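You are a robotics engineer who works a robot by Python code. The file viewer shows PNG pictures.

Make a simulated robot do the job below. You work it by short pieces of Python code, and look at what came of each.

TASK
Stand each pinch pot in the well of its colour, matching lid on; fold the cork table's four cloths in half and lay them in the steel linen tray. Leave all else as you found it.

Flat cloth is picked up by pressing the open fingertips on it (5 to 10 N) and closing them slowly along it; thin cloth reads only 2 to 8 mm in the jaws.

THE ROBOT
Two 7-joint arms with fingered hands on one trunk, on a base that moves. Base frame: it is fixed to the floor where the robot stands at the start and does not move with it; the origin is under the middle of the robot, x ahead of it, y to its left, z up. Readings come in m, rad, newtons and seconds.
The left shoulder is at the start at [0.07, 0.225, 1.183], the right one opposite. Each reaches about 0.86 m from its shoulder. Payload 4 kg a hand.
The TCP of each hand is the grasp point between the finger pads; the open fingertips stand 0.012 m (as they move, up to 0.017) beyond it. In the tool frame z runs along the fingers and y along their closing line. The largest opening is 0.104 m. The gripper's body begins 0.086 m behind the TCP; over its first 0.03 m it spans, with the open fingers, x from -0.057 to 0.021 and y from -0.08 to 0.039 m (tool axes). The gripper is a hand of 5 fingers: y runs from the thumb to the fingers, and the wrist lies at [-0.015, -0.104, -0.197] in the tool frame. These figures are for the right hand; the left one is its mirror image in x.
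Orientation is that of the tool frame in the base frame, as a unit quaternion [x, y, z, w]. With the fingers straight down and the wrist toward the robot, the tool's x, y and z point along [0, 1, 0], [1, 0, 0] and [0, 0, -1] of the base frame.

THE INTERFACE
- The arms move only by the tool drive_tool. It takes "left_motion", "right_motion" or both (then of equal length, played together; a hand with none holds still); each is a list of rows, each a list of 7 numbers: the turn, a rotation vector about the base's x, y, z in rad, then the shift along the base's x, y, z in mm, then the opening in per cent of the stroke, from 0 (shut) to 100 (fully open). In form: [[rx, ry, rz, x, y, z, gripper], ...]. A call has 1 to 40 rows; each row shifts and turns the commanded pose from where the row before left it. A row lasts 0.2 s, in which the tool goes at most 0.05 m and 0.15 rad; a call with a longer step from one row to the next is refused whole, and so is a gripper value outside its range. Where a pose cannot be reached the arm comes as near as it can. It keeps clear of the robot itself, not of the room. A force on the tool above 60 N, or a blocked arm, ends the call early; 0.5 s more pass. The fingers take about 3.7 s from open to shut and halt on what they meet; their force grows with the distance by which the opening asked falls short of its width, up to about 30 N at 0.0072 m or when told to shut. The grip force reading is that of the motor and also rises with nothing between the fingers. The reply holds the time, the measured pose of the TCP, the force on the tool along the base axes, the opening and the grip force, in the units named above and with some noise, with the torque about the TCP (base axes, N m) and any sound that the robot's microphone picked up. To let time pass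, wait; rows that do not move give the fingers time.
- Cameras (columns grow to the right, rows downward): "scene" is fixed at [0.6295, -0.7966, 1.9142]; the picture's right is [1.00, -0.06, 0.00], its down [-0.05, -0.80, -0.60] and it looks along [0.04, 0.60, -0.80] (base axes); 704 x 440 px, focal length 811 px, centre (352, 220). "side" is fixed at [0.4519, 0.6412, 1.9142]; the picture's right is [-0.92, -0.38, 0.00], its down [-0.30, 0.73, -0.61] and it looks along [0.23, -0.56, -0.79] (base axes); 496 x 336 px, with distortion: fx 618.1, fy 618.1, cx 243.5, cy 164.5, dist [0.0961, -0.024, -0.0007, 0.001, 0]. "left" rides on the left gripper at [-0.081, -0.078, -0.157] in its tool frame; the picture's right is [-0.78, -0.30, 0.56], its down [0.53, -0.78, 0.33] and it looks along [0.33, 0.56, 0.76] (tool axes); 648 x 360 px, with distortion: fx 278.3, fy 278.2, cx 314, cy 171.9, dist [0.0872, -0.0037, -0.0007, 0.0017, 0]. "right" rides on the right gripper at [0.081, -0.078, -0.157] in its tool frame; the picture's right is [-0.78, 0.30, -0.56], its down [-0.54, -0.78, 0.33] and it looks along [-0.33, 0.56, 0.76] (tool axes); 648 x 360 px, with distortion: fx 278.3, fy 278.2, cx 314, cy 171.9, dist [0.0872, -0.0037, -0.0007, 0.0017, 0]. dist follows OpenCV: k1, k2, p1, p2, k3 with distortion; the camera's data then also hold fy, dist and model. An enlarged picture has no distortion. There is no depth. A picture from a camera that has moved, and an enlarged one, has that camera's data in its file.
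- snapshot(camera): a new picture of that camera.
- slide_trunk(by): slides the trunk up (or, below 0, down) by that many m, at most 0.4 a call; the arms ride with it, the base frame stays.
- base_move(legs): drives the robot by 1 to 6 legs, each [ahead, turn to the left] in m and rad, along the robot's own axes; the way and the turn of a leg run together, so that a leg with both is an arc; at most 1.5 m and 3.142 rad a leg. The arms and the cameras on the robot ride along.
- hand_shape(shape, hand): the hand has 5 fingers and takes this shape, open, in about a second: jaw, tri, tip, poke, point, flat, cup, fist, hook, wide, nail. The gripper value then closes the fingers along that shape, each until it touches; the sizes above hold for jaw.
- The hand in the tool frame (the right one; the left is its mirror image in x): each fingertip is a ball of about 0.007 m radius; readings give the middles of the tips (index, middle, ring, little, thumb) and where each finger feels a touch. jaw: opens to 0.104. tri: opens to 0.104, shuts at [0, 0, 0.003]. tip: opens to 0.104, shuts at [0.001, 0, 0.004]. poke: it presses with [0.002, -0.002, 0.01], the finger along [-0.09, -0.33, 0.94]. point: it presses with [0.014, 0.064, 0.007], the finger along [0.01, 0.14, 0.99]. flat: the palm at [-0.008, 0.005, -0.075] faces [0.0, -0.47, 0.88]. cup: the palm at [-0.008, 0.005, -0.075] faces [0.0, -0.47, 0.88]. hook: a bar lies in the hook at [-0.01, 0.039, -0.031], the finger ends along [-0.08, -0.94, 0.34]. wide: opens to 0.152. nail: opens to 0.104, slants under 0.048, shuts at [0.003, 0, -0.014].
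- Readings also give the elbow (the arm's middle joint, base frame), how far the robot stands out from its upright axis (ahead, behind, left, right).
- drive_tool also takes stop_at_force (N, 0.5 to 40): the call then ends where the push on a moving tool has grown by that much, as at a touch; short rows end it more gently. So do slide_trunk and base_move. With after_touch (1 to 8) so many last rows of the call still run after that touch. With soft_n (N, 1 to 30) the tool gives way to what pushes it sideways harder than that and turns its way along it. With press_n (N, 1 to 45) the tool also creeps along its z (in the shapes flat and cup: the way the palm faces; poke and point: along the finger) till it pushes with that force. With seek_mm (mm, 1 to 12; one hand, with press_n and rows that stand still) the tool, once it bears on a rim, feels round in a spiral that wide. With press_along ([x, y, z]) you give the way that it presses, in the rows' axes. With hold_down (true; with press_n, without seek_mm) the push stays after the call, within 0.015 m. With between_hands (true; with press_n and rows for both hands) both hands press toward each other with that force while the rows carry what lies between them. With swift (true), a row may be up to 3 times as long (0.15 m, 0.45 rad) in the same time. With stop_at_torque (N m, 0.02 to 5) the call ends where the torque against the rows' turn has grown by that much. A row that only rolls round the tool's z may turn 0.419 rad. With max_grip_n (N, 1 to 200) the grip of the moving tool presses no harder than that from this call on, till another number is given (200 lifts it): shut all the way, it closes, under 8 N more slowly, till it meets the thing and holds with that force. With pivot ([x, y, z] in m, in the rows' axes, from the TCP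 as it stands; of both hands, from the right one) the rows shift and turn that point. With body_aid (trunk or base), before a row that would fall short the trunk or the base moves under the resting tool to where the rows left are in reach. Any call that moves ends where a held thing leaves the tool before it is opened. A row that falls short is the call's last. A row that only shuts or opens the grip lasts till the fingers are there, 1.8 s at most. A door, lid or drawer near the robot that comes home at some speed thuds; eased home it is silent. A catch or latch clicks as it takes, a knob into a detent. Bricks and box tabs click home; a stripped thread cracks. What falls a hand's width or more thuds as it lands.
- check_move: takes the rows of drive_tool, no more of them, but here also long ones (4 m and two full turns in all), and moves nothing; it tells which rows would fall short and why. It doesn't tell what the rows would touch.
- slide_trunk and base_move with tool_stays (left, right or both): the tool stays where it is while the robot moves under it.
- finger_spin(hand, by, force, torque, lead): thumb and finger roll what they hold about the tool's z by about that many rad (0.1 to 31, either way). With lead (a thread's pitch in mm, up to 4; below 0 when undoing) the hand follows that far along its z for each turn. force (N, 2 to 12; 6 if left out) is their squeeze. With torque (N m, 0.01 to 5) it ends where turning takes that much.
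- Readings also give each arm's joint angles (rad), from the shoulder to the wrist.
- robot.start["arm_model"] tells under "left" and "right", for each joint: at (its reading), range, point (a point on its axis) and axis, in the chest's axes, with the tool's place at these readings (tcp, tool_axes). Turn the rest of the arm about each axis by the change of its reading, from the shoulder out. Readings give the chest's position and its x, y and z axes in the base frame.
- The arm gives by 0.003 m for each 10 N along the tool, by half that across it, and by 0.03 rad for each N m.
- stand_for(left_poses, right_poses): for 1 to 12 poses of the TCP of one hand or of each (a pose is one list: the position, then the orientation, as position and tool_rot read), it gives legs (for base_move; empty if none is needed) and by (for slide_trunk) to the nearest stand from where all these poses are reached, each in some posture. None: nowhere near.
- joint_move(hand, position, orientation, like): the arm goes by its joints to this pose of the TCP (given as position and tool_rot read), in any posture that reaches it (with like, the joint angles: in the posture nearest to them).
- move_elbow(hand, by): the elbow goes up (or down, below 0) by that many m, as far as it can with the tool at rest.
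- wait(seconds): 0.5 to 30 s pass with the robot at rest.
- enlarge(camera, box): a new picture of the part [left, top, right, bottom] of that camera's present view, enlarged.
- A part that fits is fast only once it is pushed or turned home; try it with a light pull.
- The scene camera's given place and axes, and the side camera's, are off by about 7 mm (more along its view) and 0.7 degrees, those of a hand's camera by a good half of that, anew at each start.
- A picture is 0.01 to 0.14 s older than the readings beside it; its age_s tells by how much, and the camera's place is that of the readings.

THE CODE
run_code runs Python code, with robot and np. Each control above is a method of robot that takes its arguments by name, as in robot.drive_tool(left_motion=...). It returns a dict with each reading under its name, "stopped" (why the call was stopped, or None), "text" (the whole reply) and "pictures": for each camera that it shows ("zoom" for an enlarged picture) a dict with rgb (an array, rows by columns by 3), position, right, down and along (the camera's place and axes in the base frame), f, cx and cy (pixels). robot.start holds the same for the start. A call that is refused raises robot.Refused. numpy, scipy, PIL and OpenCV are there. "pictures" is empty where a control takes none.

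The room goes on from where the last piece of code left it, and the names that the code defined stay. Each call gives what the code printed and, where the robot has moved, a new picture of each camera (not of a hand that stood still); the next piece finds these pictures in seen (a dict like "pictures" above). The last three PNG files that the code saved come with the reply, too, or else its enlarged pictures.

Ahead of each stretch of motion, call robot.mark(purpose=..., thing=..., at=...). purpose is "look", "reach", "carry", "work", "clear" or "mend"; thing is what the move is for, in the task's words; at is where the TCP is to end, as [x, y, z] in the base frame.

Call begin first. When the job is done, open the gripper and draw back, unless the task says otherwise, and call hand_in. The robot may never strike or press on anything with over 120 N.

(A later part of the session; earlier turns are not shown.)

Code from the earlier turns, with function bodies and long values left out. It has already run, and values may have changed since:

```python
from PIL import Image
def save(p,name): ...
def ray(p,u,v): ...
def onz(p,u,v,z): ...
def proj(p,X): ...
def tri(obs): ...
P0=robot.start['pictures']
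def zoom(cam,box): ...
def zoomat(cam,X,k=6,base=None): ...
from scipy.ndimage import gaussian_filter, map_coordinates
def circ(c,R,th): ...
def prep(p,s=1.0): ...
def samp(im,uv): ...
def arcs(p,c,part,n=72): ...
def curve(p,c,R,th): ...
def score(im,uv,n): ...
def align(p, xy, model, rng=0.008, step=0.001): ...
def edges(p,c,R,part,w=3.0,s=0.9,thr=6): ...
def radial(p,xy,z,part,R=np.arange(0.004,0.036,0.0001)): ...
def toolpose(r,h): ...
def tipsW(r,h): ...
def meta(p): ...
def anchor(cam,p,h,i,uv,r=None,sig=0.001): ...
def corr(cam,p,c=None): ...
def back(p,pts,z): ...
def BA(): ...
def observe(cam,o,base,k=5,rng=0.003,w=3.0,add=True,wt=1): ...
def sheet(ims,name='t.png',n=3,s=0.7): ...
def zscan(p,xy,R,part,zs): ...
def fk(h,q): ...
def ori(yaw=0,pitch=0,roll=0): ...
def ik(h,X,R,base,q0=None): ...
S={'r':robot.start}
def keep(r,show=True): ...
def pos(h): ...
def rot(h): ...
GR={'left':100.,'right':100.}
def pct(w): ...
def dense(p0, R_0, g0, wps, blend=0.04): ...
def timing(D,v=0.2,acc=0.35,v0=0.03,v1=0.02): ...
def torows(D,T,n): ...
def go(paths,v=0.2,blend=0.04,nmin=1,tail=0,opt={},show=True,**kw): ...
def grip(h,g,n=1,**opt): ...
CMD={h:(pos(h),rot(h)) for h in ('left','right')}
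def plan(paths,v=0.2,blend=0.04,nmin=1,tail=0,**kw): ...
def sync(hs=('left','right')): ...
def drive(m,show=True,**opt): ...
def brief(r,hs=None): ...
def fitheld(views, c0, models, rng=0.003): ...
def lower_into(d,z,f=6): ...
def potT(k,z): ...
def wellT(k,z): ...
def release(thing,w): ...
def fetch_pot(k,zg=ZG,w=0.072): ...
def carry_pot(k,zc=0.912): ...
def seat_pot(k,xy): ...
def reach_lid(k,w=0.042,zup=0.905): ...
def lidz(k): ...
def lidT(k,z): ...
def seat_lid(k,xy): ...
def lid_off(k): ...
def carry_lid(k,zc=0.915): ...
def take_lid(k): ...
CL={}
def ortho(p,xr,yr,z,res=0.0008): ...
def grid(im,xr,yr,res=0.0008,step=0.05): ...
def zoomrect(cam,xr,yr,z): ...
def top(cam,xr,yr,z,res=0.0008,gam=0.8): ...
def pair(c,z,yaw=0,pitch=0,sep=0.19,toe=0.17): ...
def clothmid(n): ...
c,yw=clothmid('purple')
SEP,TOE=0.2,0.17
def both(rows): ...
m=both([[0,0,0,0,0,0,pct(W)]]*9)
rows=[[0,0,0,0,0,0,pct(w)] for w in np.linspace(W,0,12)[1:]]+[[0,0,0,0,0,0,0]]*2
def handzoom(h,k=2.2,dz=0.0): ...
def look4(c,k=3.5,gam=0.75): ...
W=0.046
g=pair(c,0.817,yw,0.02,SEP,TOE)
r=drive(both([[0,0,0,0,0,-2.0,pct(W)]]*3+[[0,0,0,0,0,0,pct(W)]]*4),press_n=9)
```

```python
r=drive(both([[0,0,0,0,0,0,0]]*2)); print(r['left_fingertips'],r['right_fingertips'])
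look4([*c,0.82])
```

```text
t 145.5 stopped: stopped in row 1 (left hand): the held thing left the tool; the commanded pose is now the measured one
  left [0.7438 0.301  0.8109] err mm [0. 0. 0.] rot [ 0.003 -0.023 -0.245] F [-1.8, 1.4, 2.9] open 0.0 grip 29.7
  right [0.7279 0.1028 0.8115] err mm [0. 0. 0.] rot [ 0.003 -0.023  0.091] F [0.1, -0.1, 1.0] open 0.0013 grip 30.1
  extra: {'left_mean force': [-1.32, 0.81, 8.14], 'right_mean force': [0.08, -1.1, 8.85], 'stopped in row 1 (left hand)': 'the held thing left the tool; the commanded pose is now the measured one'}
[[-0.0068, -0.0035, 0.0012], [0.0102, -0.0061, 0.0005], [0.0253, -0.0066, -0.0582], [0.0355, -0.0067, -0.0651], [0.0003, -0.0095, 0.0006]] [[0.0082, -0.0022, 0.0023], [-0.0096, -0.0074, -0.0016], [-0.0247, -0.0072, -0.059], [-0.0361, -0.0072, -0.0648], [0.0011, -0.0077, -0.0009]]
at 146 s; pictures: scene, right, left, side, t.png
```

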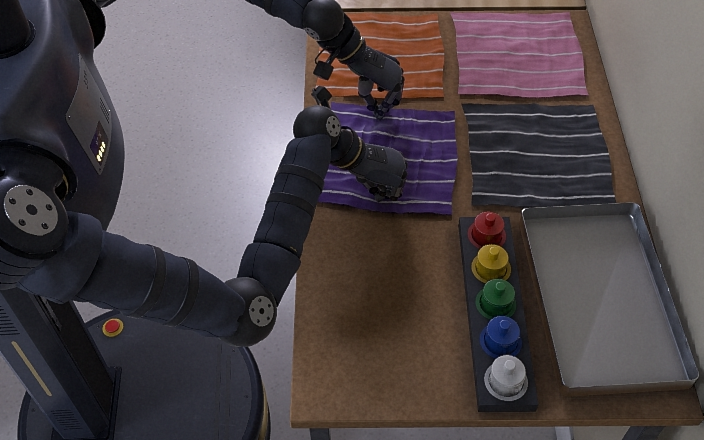

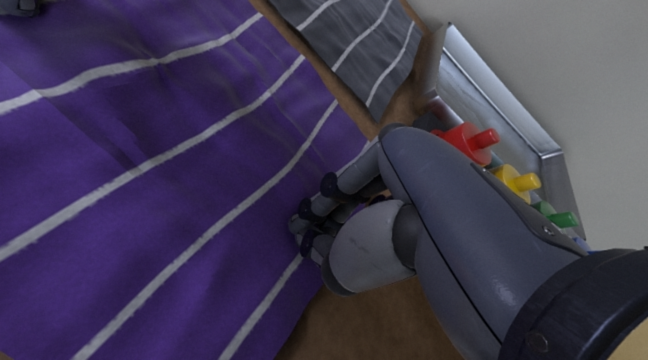

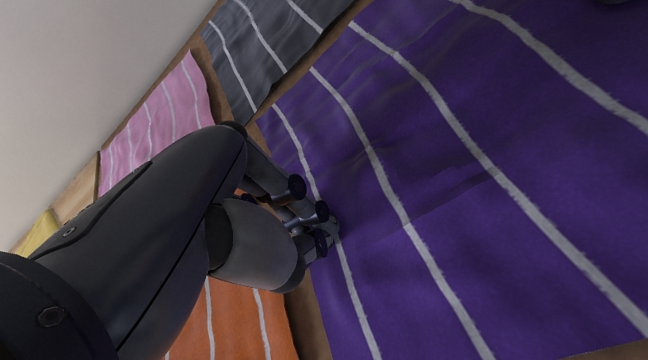

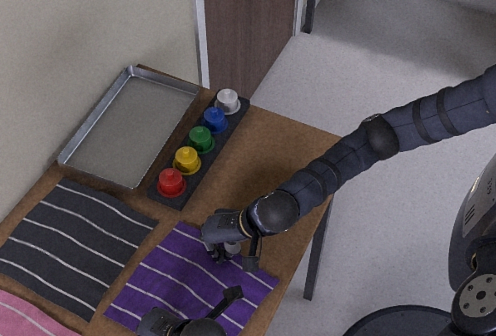

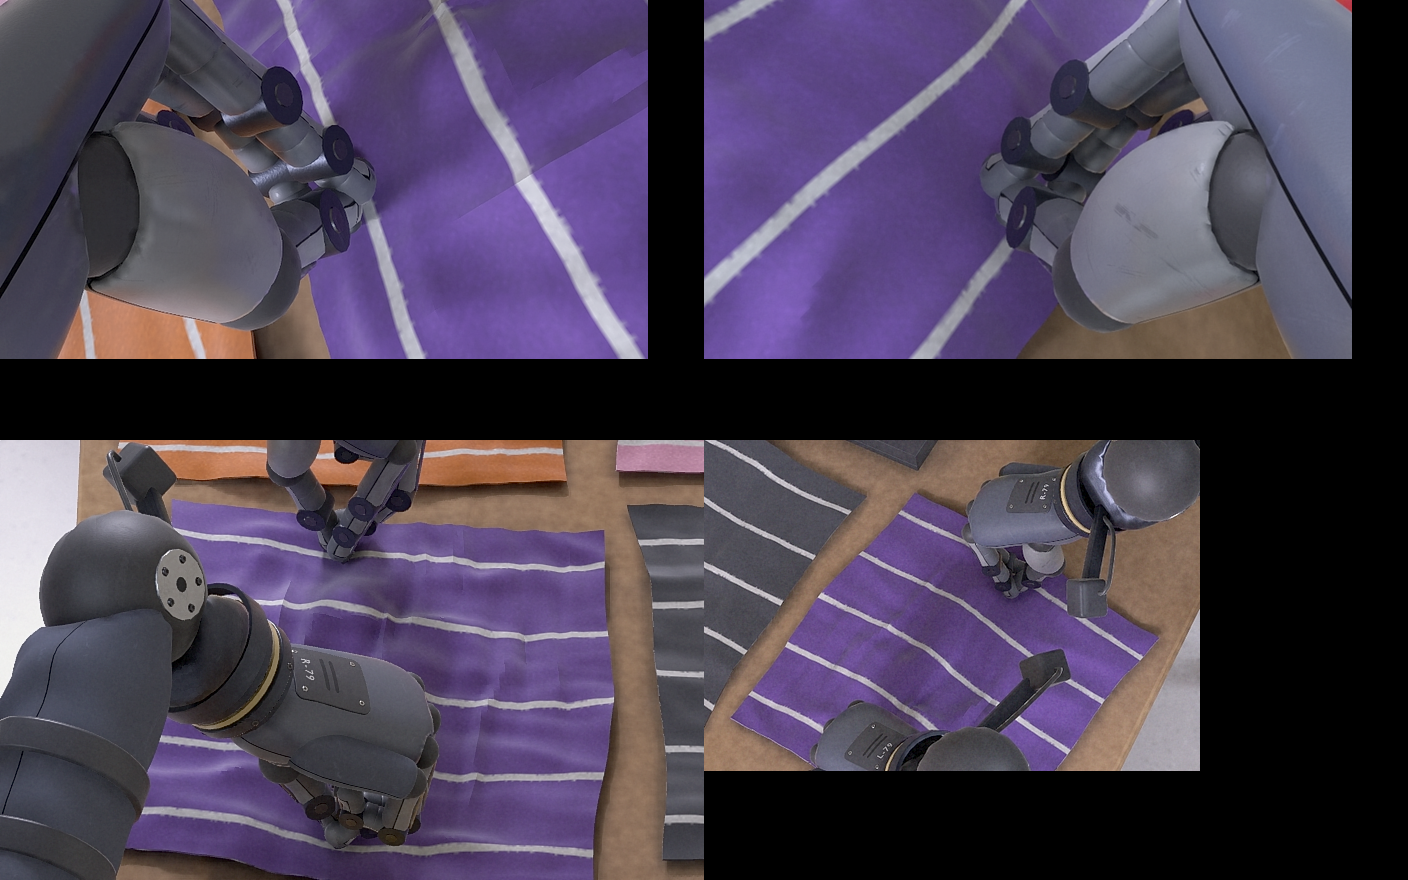

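```python
xr,yr=(0.58,0.90),(0.04,0.36)
def enh(im):
    g=im.astype(float).mean(2); g=g/(gaussian_filter(g,25)+1); return np.repeat(np.clip(128+(g-1)*500,0,255).astype(np.uint8)[...,None],3,2)
ims=[]
for cam in ['scene','left','right','side']:
    p=zoomrect(cam,xr,yr,0.804) if cam in('scene','side') else corr(cam,zoom(cam,[0,0,648,360]))
    ims.append(grid(enh(ortho(p,xr,yr,0.804,0.0005)),xr,yr,0.0005))
Image.fromarray(np.vstack([np.hstack(ims[:2]),np.hstack(ims[2:])])).save('t.png')
```

```text
at 146 s; pictures: t.png
```

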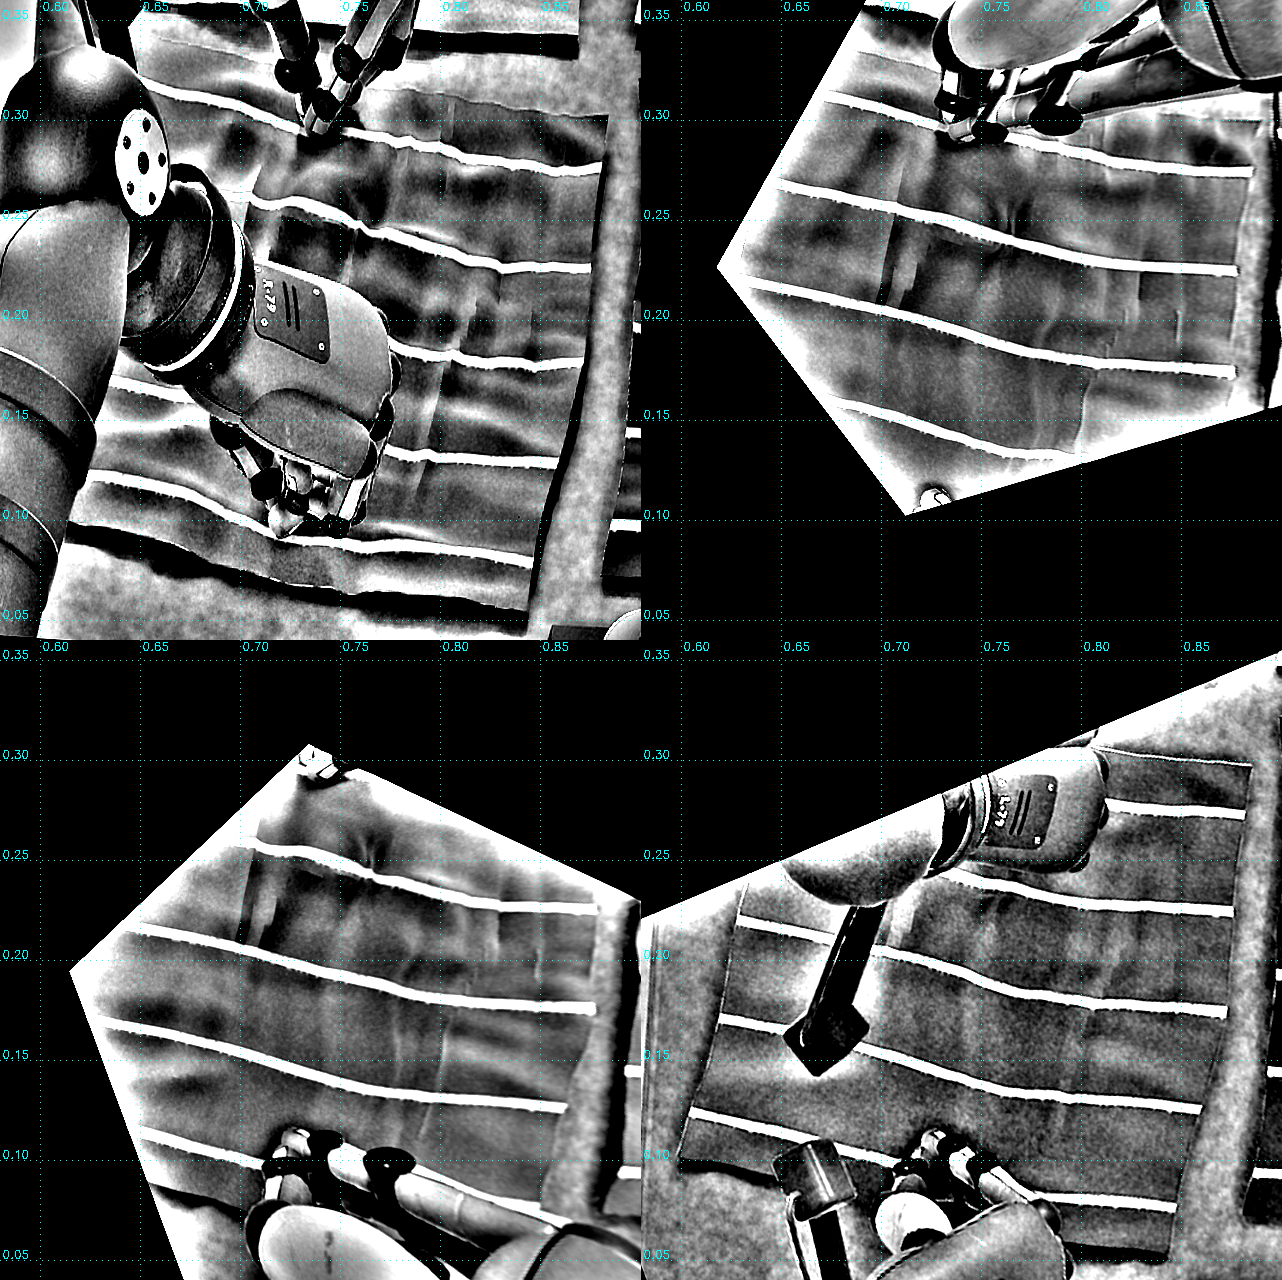

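```python
CL['purple']=np.array([[0.640,0.340],[0.884,0.302],[0.845,0.054],[0.598,0.095]])
c,yw=clothmid('purple'); print(c,yw)
SEP,TOE=0.2,0.06
g=pair(c,0.824,yw,0.02,SEP,TOE)
robot.mark(purpose='mend',thing='purple cloth',at=[*g['right'][0][:2],0.812])
r=drive(both([[0,0,0,0,0,4,0],[0,0,0,0,0,5,8],[0,0,0,0,0,4,16]]),show=True)
r=go({h:[(g[h][0],g[h][1],100)] for h in g},v=0.03,nmin=12,tail=1)
Image.fromarray(top('scene',(0.57,0.92),(0.02,0.38),0.805,0.0006)).save('t.png')
```

```text
[0.7418 0.1978] -0.16284529221544905
t 146.7 stopped: None
  left [0.7443 0.3015 0.8218] err mm [ 0.5  0.5 -2.1] rot [ 0.003 -0.023 -0.245] F [-0.1, 0.4, -2.0] open 0.0142 grip 0.0
  right [0.7285 0.103  0.8249] err mm [0.6 0.2 0.4] rot [ 0.003 -0.025  0.091] F [-0.3, 0.7, -0.3] open 0.0141 grip 0.0
t 149.6 stopped: None
  left [0.7586 0.2967 0.8215] err mm [ 0.6  0.3 -2.5] rot [ 0.    -0.023 -0.22 ] F [-1.3, 0.1, 0.2] open 0.1011 grip 0.0
  right [0.7257 0.0991 0.824 ] err mm [0.2 0.  0. ] rot [ 0.001 -0.024 -0.102] F [-0.3, -0.8, 0.9] open 0.099 grip 0.1
at 150 s; pictures: scene, right, left, side, t.png
```

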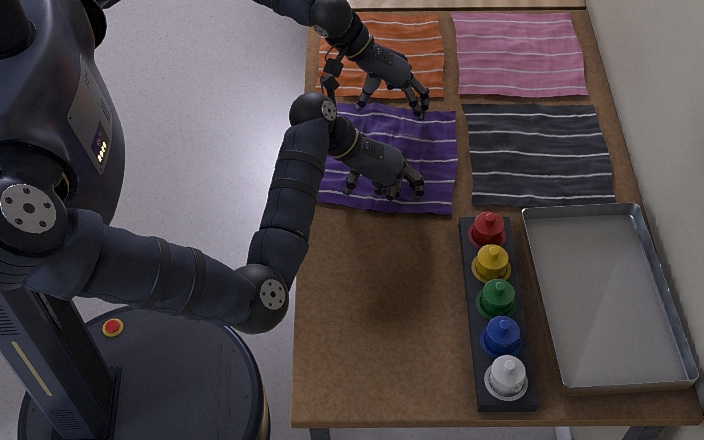

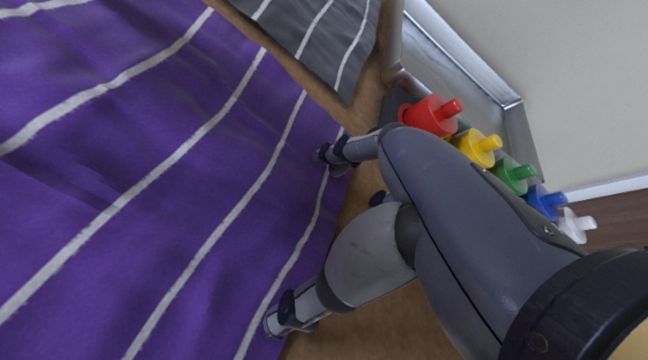

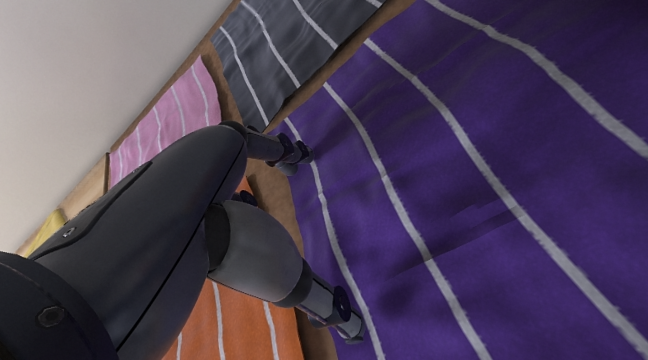

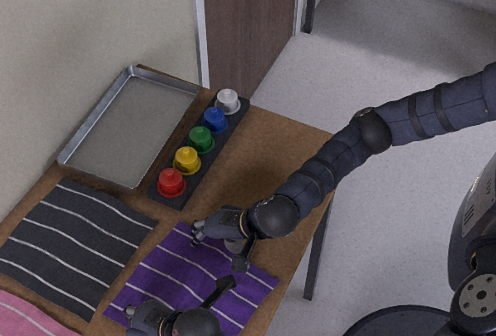

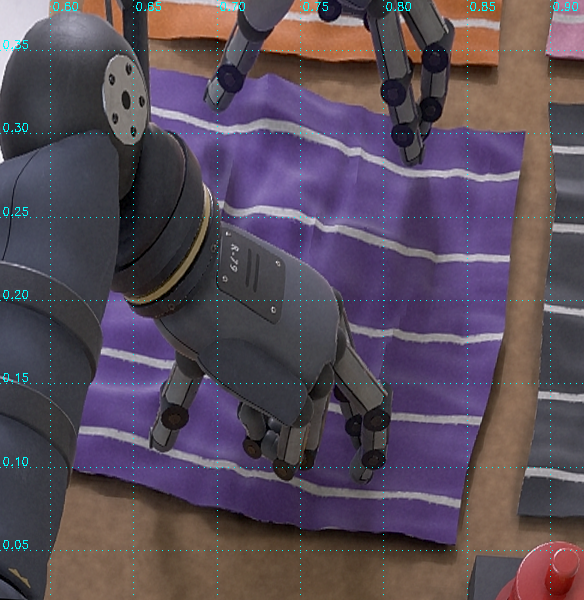

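```python
def press_cloth(F=7,zc=0.8122,n=4):
    m={}
    for h in ('left','right'):
        dz=(zc-pos(h)[2])*1000; k=np.array([0.3,0.3,0.25,0.15]) if dz>-16 else np.array([0.2,0.25,0.22,0.16,0.11,0.06])
        m[h+'_motion']=[[0,0,0,0,0,float(dz*a),GR[h]] for a in k]
    N=max(len(v) for v in m.values())
    for h in ('left','right'): m[h+'_motion']+=[[0,0,0,0,0,0,GR[h]]]*(N-len(m[h+'_motion']))
    drive(m,show=False)
    return drive({h+'_motion':[[0,0,0,0,0,0,GR[h]]]*n for h in ('left','right')},press_n=F)
robot.mark(purpose='work',thing='purple cloth',at=[*g['right'][0][:2],0.812])
r=press_cloth(); print(r['left_fingertips'],r['right_fingertips'])
assert r['left_contact_force'][2]>4.5 and r['right_contact_force'][2]>4.5
r=drive(both([[0,0,0,0,0,0,0]]*3)); print(r['left_fingertips'],r['right_fingertips'])
look4([*c,0.82])
```

```text
t 151.8 stopped: None
  left [0.7588 0.2964 0.8108] err mm [0. 0. 0.] rot [ 0.001 -0.027 -0.22 ] F [0.4, 0.1, 6.5] open 0.0998 grip 0.0
  right [0.7263 0.0992 0.8108] err mm [0. 0. 0.] rot [ 0.004 -0.021 -0.102] F [1.5, -1.7, 5.5] open 0.1026 grip 0.1
  extra: {'left_mean force': [0.69, -0.09, 4.73], 'right_mean force': [0.6, -0.75, 4.0]}
[[-0.0092, 0.0591, 0.0031], [0.0093, 0.0589, 0.0043], [0.024, -0.0074, -0.0564], [0.0369, -0.008, -0.0622], [-0.0005, -0.0602, 0.0013]] [[0.009, 0.0574, 0.0034], [-0.0087, 0.0588, 0.0043], [-0.0251, -0.0071, -0.0558], [-0.0366, -0.0078, -0.0621], [-0.0002, -0.0594, 0.0018]]
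t 156.3 stopped: None
  left [0.7598 0.2953 0.812 ] err mm [ 1.  -1.1  1.2] rot [ 0.    -0.028 -0.221] F [1.0, -1.0, 4.5] open 0.0002 grip 30.0
  right [0.7266 0.0998 0.8111] err mm [0.3 0.6 0.3] rot [ 0.004 -0.027 -0.102] F [0.8, -0.2, 5.3] open 0.0 grip 30.3
  extra: {'left_mean force': [0.62, -0.26, 5.72], 'right_mean force': [0.31, -0.67, 6.18]}
[[-0.0087, -0.0027, 0.0027], [0.0098, -0.0035, -0.0004], [0.0252, -0.0066, -0.0642], [0.0369, -0.0065, -0.0691], [0.0012, -0.0148, 0.0018]] [[0.0077, -0.0039, 0.0032], [-0.009, -0.0029, -0.0004], [-0.0247, -0.0061, -0.0646], [-0.0368, -0.0062, -0.0691], [0.0002, -0.0162, 0.0026]]
at 157 s; pictures: scene, right, left, side, t.png
```

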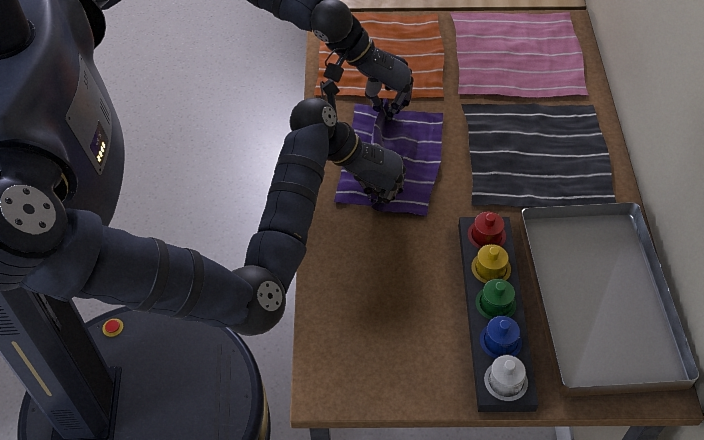

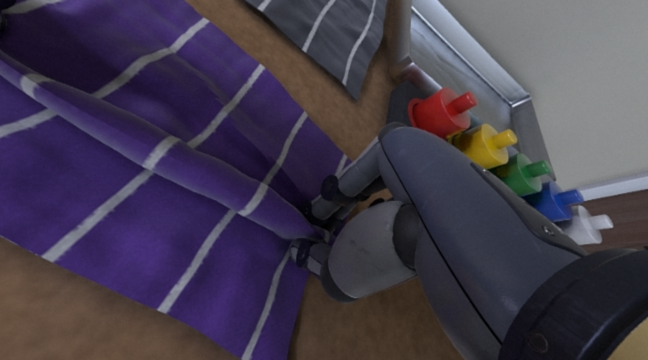

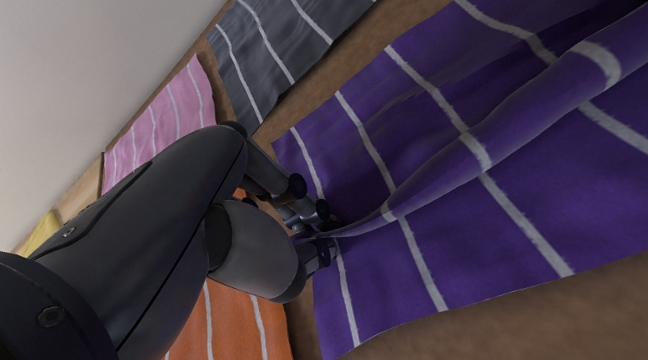

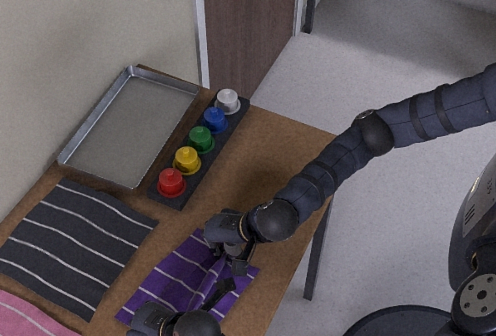

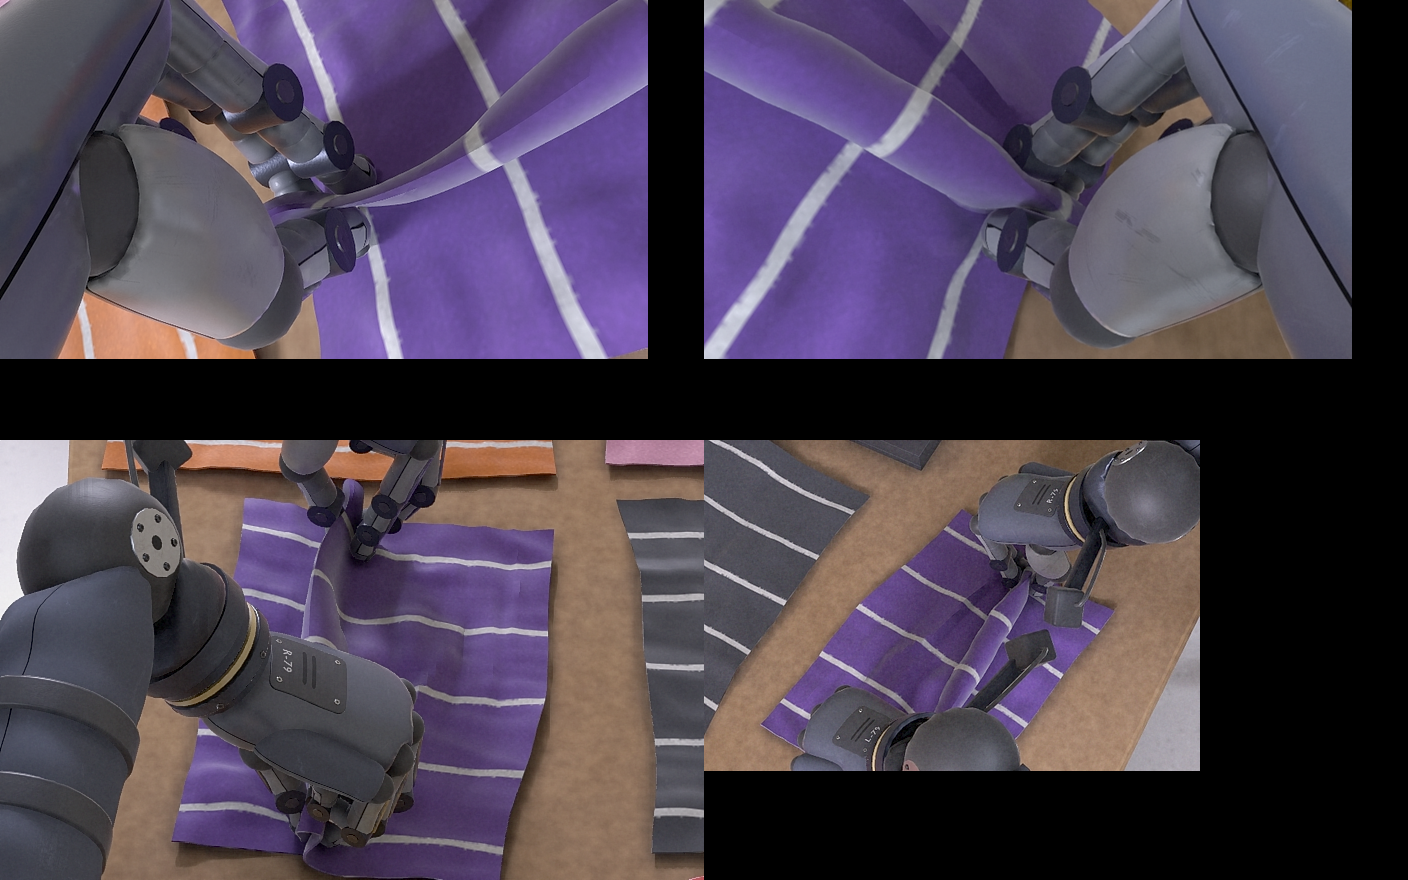

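```python
xr,yr=(0.60,0.90),(0.03,0.36)
ims=[top('scene',xr,yr,0.804,0.0006)]
for cam in ['left','right']:
    ims.append(grid(ortho(corr(cam,robot.snapshot(camera=cam)['pictures'][cam]),xr,yr,0.804,0.0006),xr,yr,0.0006))
Image.fromarray(np.hstack(ims)).save('t.png')
print(tipsW(S['r'],'left')[[0,1,4]],tipsW(S['r'],'right')[[0,1,4]])
```

```text
[[0.7553 0.2874 0.8092]
 [0.7585 0.3056 0.8123]
 [0.7457 0.2997 0.8098]] [[0.7236 0.1079 0.8078]
 [0.7228 0.0911 0.8114]
 [0.7106 0.1017 0.8081]]
at 157 s; pictures: t.png
```

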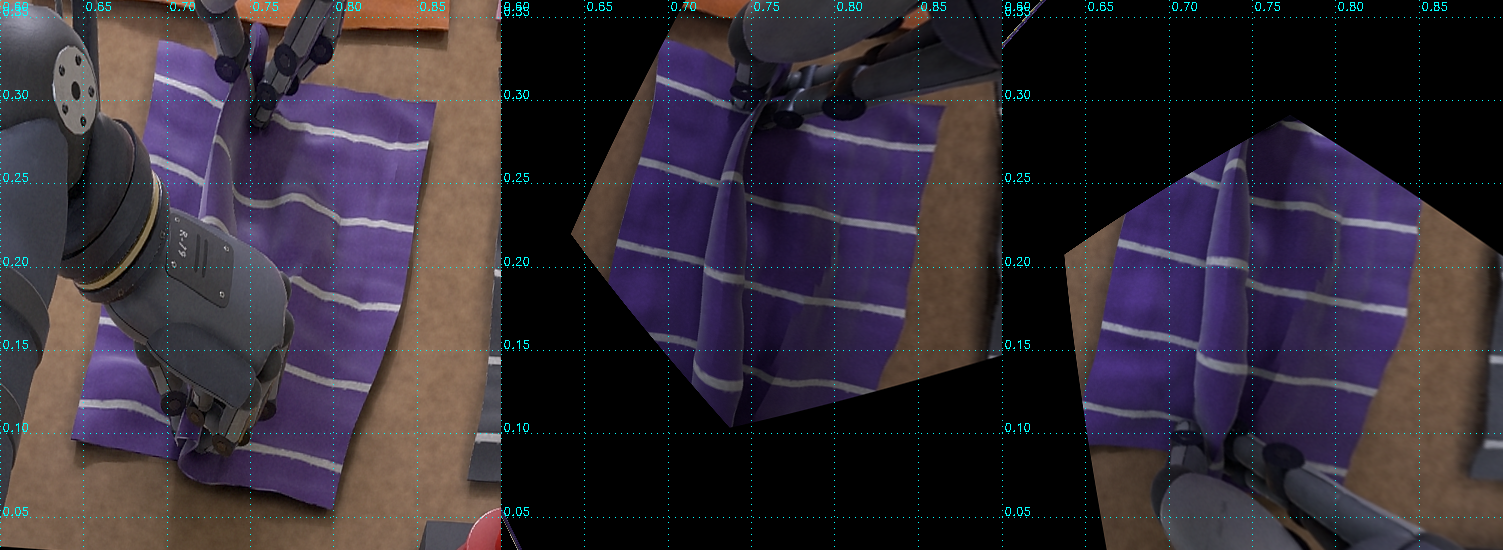

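```python
robot.mark(purpose='mend',thing='purple cloth',at=[*pos('right')[:2],0.812])
ey=np.array([-np.sin(yw),np.cos(yw),0])
rows=[[*(ey*0.003),0,0,-0.3,pct(w)] for w in (0.008,0.014,0.02)]+[[0,0,0,0,0,0,pct(0.058)]]
r=drive(both(rows)); print(r['left_fingertips'],r['right_fingertips'])
def orth3(xr,yr,z=0.804,res=0.0006,cams=('scene','left','right')):
    ims=[]
    for cam in cams:
        if cam in('scene','side'): ims.append(top(cam,xr,yr,z,res,gam=0.7))
        else:
            im=ortho(corr(cam,robot.snapshot(camera=cam)['pictures'][cam]),xr,yr,z,res); ims.append(grid((255*(im/255.)**0.7).astype(np.uint8),xr,yr,res))
    Image.fromarray(np.hstack(ims)).save('o.png')
orth3((0.59,0.90),(0.03,0.36))
```

```text
t 160.2 stopped: None
  left [0.7601 0.2954 0.8122] err mm [ 1.3 -1.   2.3] rot [ 0.    -0.017 -0.22 ] F [3.3, -0.2, 4.0] open 0.0445 grip 0.1
  right [0.7274 0.099  0.8094] err mm [ 1.1 -0.2 -0.5] rot [ 0.004 -0.018 -0.102] F [1.9, -0.7, 4.5] open 0.0274 grip 9.1
[[-0.009, 0.0324, 0.0037], [0.0087, 0.0333, 0.0039], [0.0253, -0.0079, -0.056], [0.0366, -0.0081, -0.0631], [-0.0001, -0.0251, 0.0019]] [[0.0083, 0.0153, 0.0012], [-0.0087, 0.0171, 0.0005], [-0.0255, -0.0068, -0.0609], [-0.0366, -0.0079, -0.0657], [0.0032, 0.0026, -0.0052]]
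at 161 s; pictures: scene, right, left, side, o.png
```

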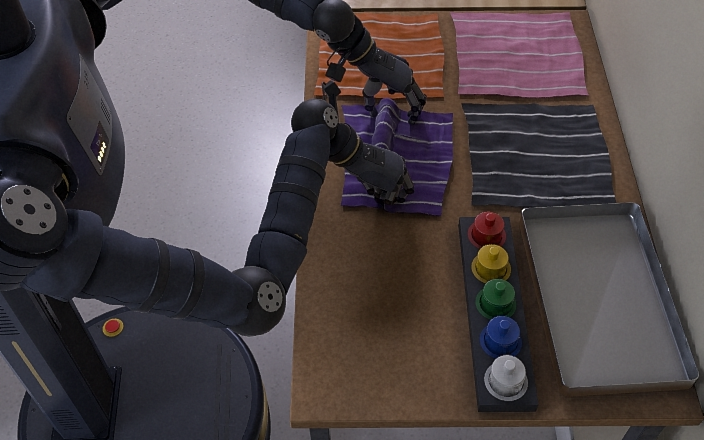

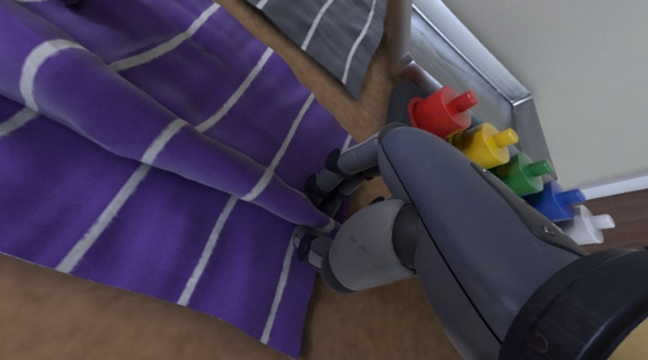

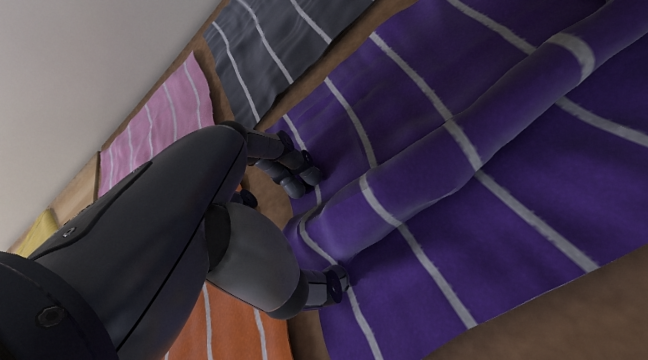

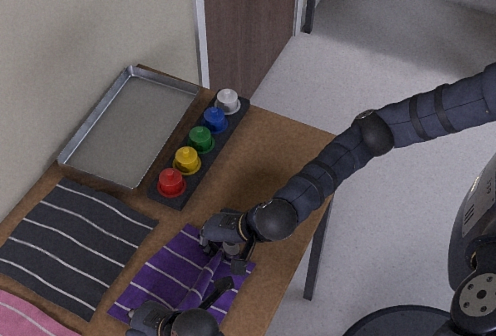

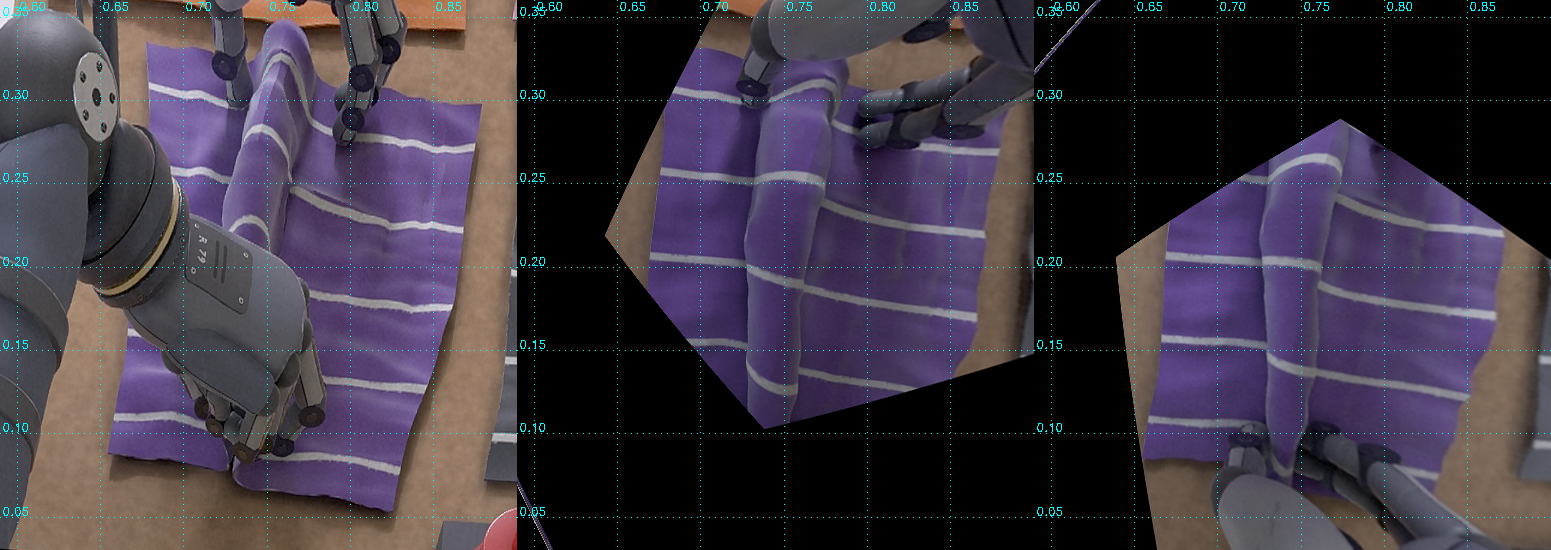

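```python
m={'right_motion':[[0,0,0,1,0,3,pct(0.03)],[0,0,0,3,0,3,pct(0.035)],[0,0,0,3,0,1,pct(0.04)],[0,0,0,1,0,0,pct(0.045)],[0,0,0,0,0,0,pct(0.045)]],
   'left_motion':[[0,0,0,0,0,0.5,pct(0.05)]]+[[0,0,0,0,0,0,pct(0.05)]]*4}
r=drive(m); print(r['left_fingertips'],r['right_fingertips'])
orth3((0.59,0.90),(0.03,0.36))
```

```text
t 162.8 stopped: None
  left [0.7598 0.2955 0.8124] err mm [ 1.  -0.9  2. ] rot [ 0.001 -0.016 -0.22 ] F [0.6, -0.2, 6.7] open 0.059 grip 0.0
  right [0.7337 0.099  0.8147] err mm [-0.6 -0.2 -2.2] rot [ 0.006 -0.014 -0.103] F [-0.6, -0.9, 0.3] open 0.0429 grip 0.0
[[-0.0093, 0.0354, 0.0039], [0.0087, 0.0369, 0.0045], [0.0253, -0.0079, -0.056], [0.0355, -0.0083, -0.0614], [-0.0007, -0.0395, 0.0023]] [[0.0087, 0.0293, 0.0044], [-0.0088, 0.0288, 0.0039], [-0.0245, -0.0066, -0.0559], [-0.0369, -0.0083, -0.0613], [-0.0002, -0.0305, 0.0022]]
at 163 s; pictures: scene, right, side, o.png
```

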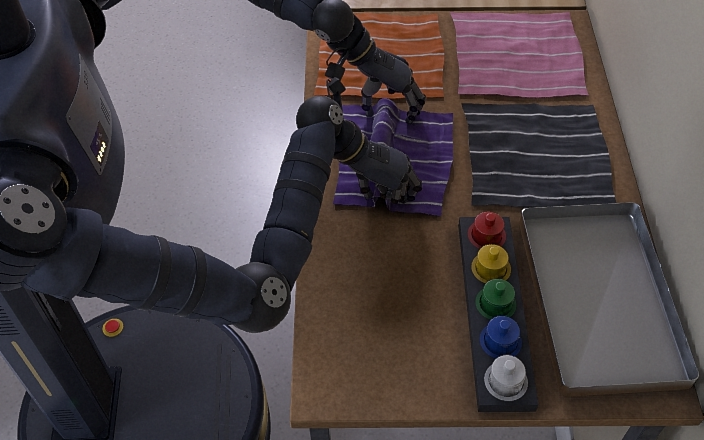

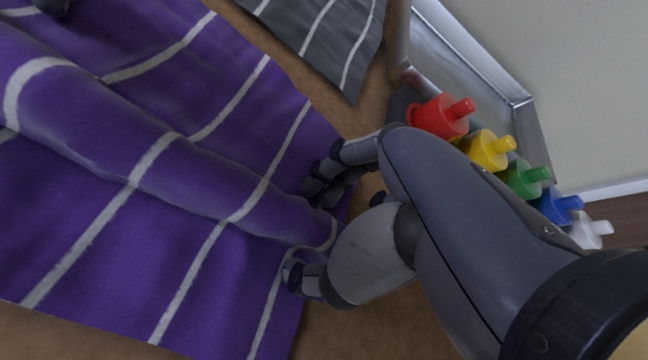

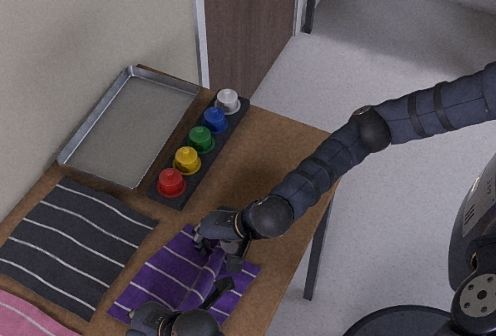

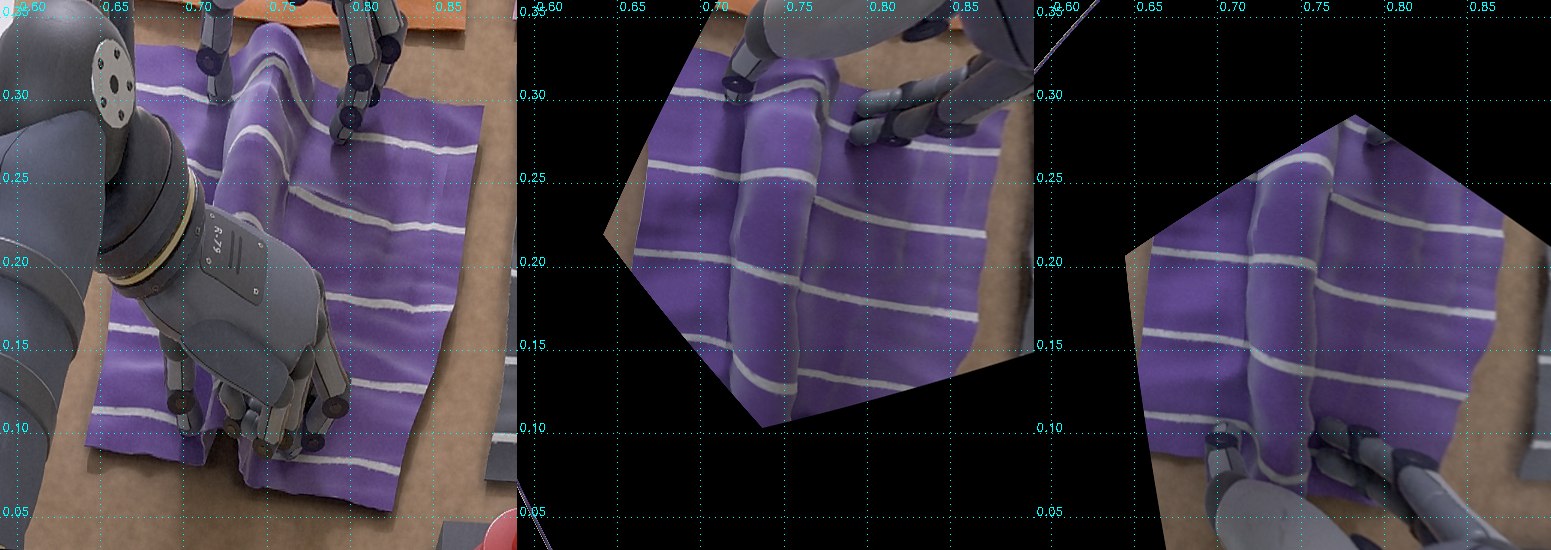

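```python
m={'right_motion':[[0,0,0,0,0,-2,pct(0.045)],[0,0,0,0,0,-1.5,pct(0.045)],[0,0,0,0,0,0,pct(0.045)],[0,0,0,0,0,0,pct(0.08)]],
   'left_motion':[[0,0,0,0,0,0.7,pct(0.059)],[0,0,0,0,0,0,pct(0.059)],[0,0,0,0,0,0,pct(0.059)],[0,0,0,0,0,0,pct(0.08)]]}
r=drive(m); print(r['left_fingertips'],r['right_fingertips'])
orth3((0.59,0.90),(0.03,0.36))
```

```text
t 164.9 stopped: None
  left [0.7591 0.296  0.8116] err mm [ 0.3 -0.4  0.5] rot [ 0.001 -0.021 -0.22 ] F [0.6, -0.2, 5.1] open 0.083 grip 4.4
  right [0.7334 0.0993 0.8118] err mm [-0.9  0.1 -1.6] rot [ 0.006 -0.014 -0.102] F [-0.3, 0.6, 3.1] open 0.0829 grip 18.2
  extra: {'left_mean force': [1.27, -0.97, 4.73], 'right_mean force': [0.02, -0.02, 2.91]}
[[-0.0086, 0.0454, 0.004], [0.0085, 0.0486, 0.0037], [0.0253, -0.0079, -0.056], [0.0355, -0.0083, -0.0614], [0.0014, -0.0552, 0.0019]] [[0.0097, 0.0459, 0.0032], [-0.0091, 0.0461, 0.0043], [-0.0245, -0.0066, -0.0559], [-0.0369, -0.0083, -0.0613], [0.0001, -0.0509, 0.0027]]
at 165 s; pictures: scene, right, left, side, o.png
```

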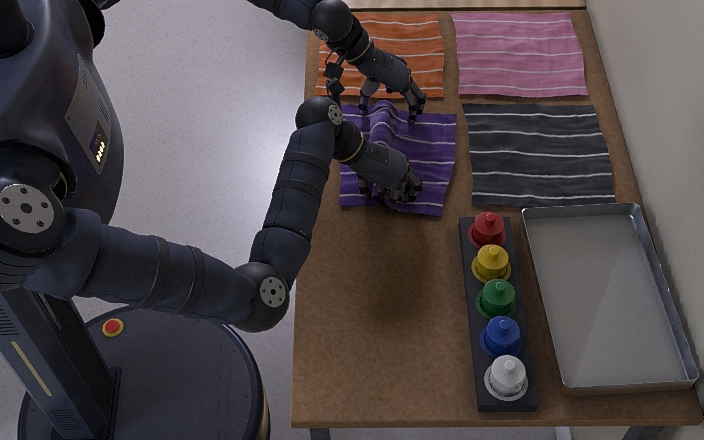

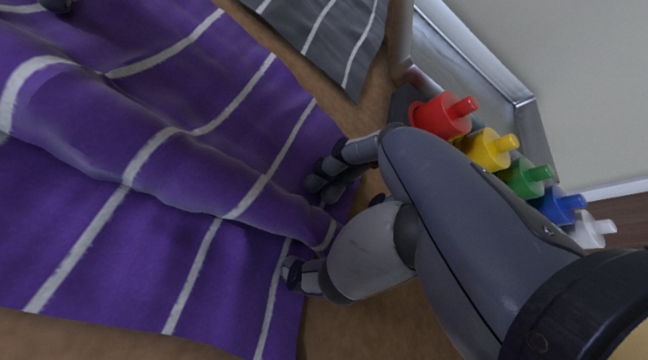

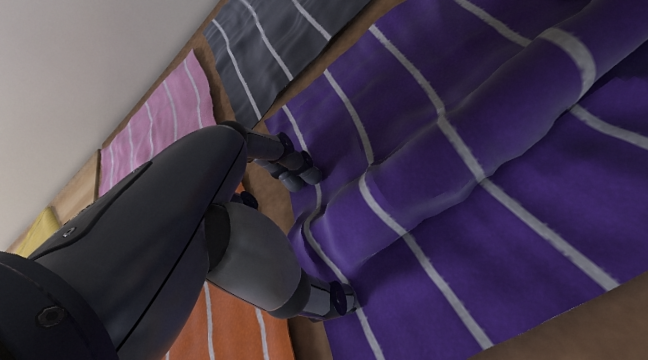

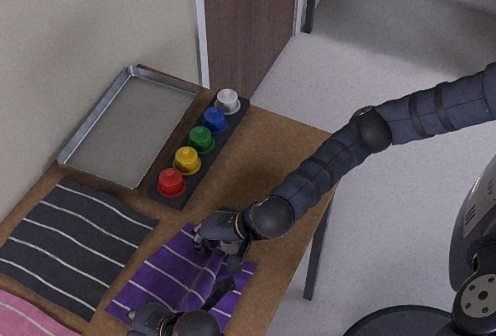

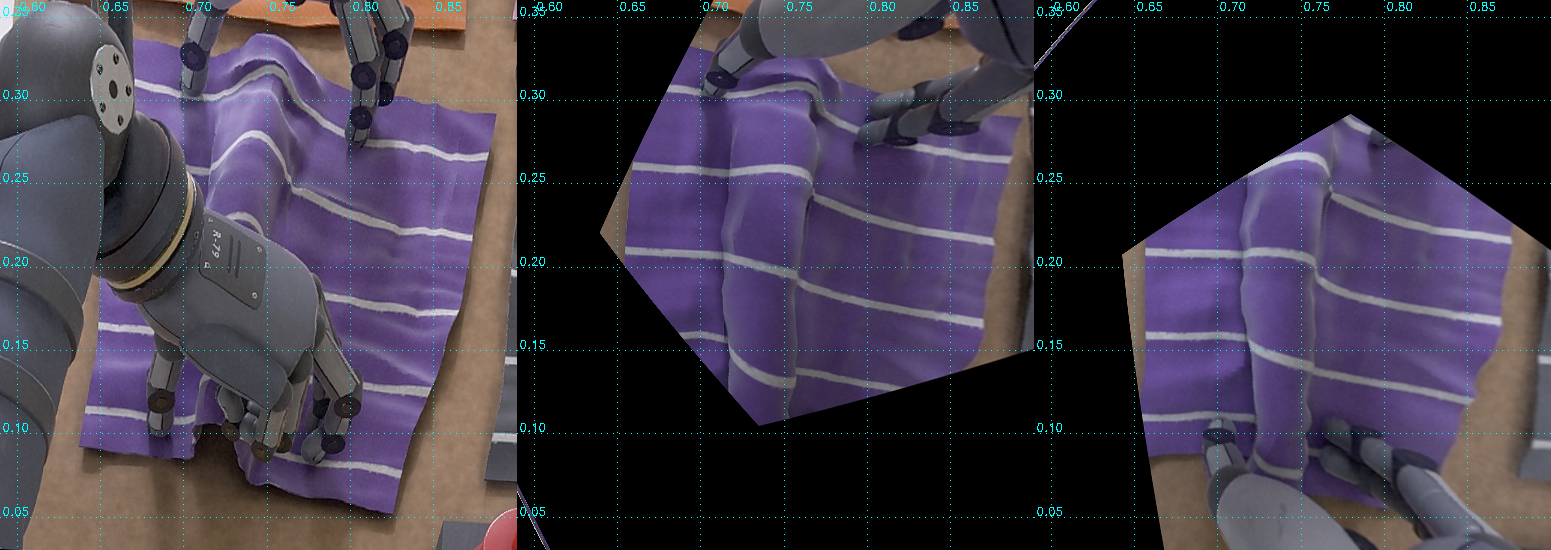

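```python
g=pair(c,0.82,yw,0.011,SEP,TOE)
GL=np.array([0.7745,0.294]); GRt=np.array([0.738,0.099])
robot.mark(purpose='work',thing='purple cloth',at=[*GRt,0.812])
pl,pr=CMD['left'][0],CMD['right'][0]
r=go({'left':[(pl+[0,0,0.009],None,None),([*GL,0.821],g['left'][1],pct(0.09))],'right':[(pr+[0,0,0.008],None,None),([*GRt,0.822],g['right'][1],pct(0.064))]},v=0.025,blend=0.003,tail=1)
r=press_cloth(F=9,zc=0.8112,n=4); print(tipsW(r,'left')[[0,1,4]],tipsW(r,'right')[[0,1,4]])
orth3((0.59,0.90),(0.03,0.36))
```

```text
t 167.1 stopped: None
  left [0.7747 0.2942 0.8193] err mm [ 0.2  0.2 -1.7] rot [ 0.    -0.014 -0.22 ] F [-1.1, 0.3, -0.1] open 0.0902 grip 0.1
  right [0.7379 0.0992 0.8197] err mm [-0.1  0.2 -2.3] rot [ 0.006 -0.014 -0.102] F [-0.1, 0.1, 0.7] open 0.0546 grip 0.0
t 169.4 stopped: None
  left [0.7746 0.2939 0.8116] err mm [0. 0. 0.] rot [ 0.003 -0.014 -0.22 ] F [-0.8, 1.0, 9.5] open 0.0896 grip 0.1
  right [0.7371 0.0997 0.8117] err mm [0. 0. 0.] rot [ 0.007 -0.01  -0.103] F [0.3, -1.2, 8.1] open 0.0635 grip 0.1
  extra: {'left_mean force': [-0.77, 0.81, 6.54], 'right_mean force': [0.16, -1.16, 6.81]}
[[0.8238 0.2748 0.8083]
 [0.8265 0.2916 0.8095]
 [0.7221 0.3056 0.8078]] [[0.7765 0.1035 0.8083]
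 [0.7753 0.0871 0.8077]
 [0.6973 0.1041 0.8084]]
at 169 s; pictures: scene, right, left, side, o.png
```

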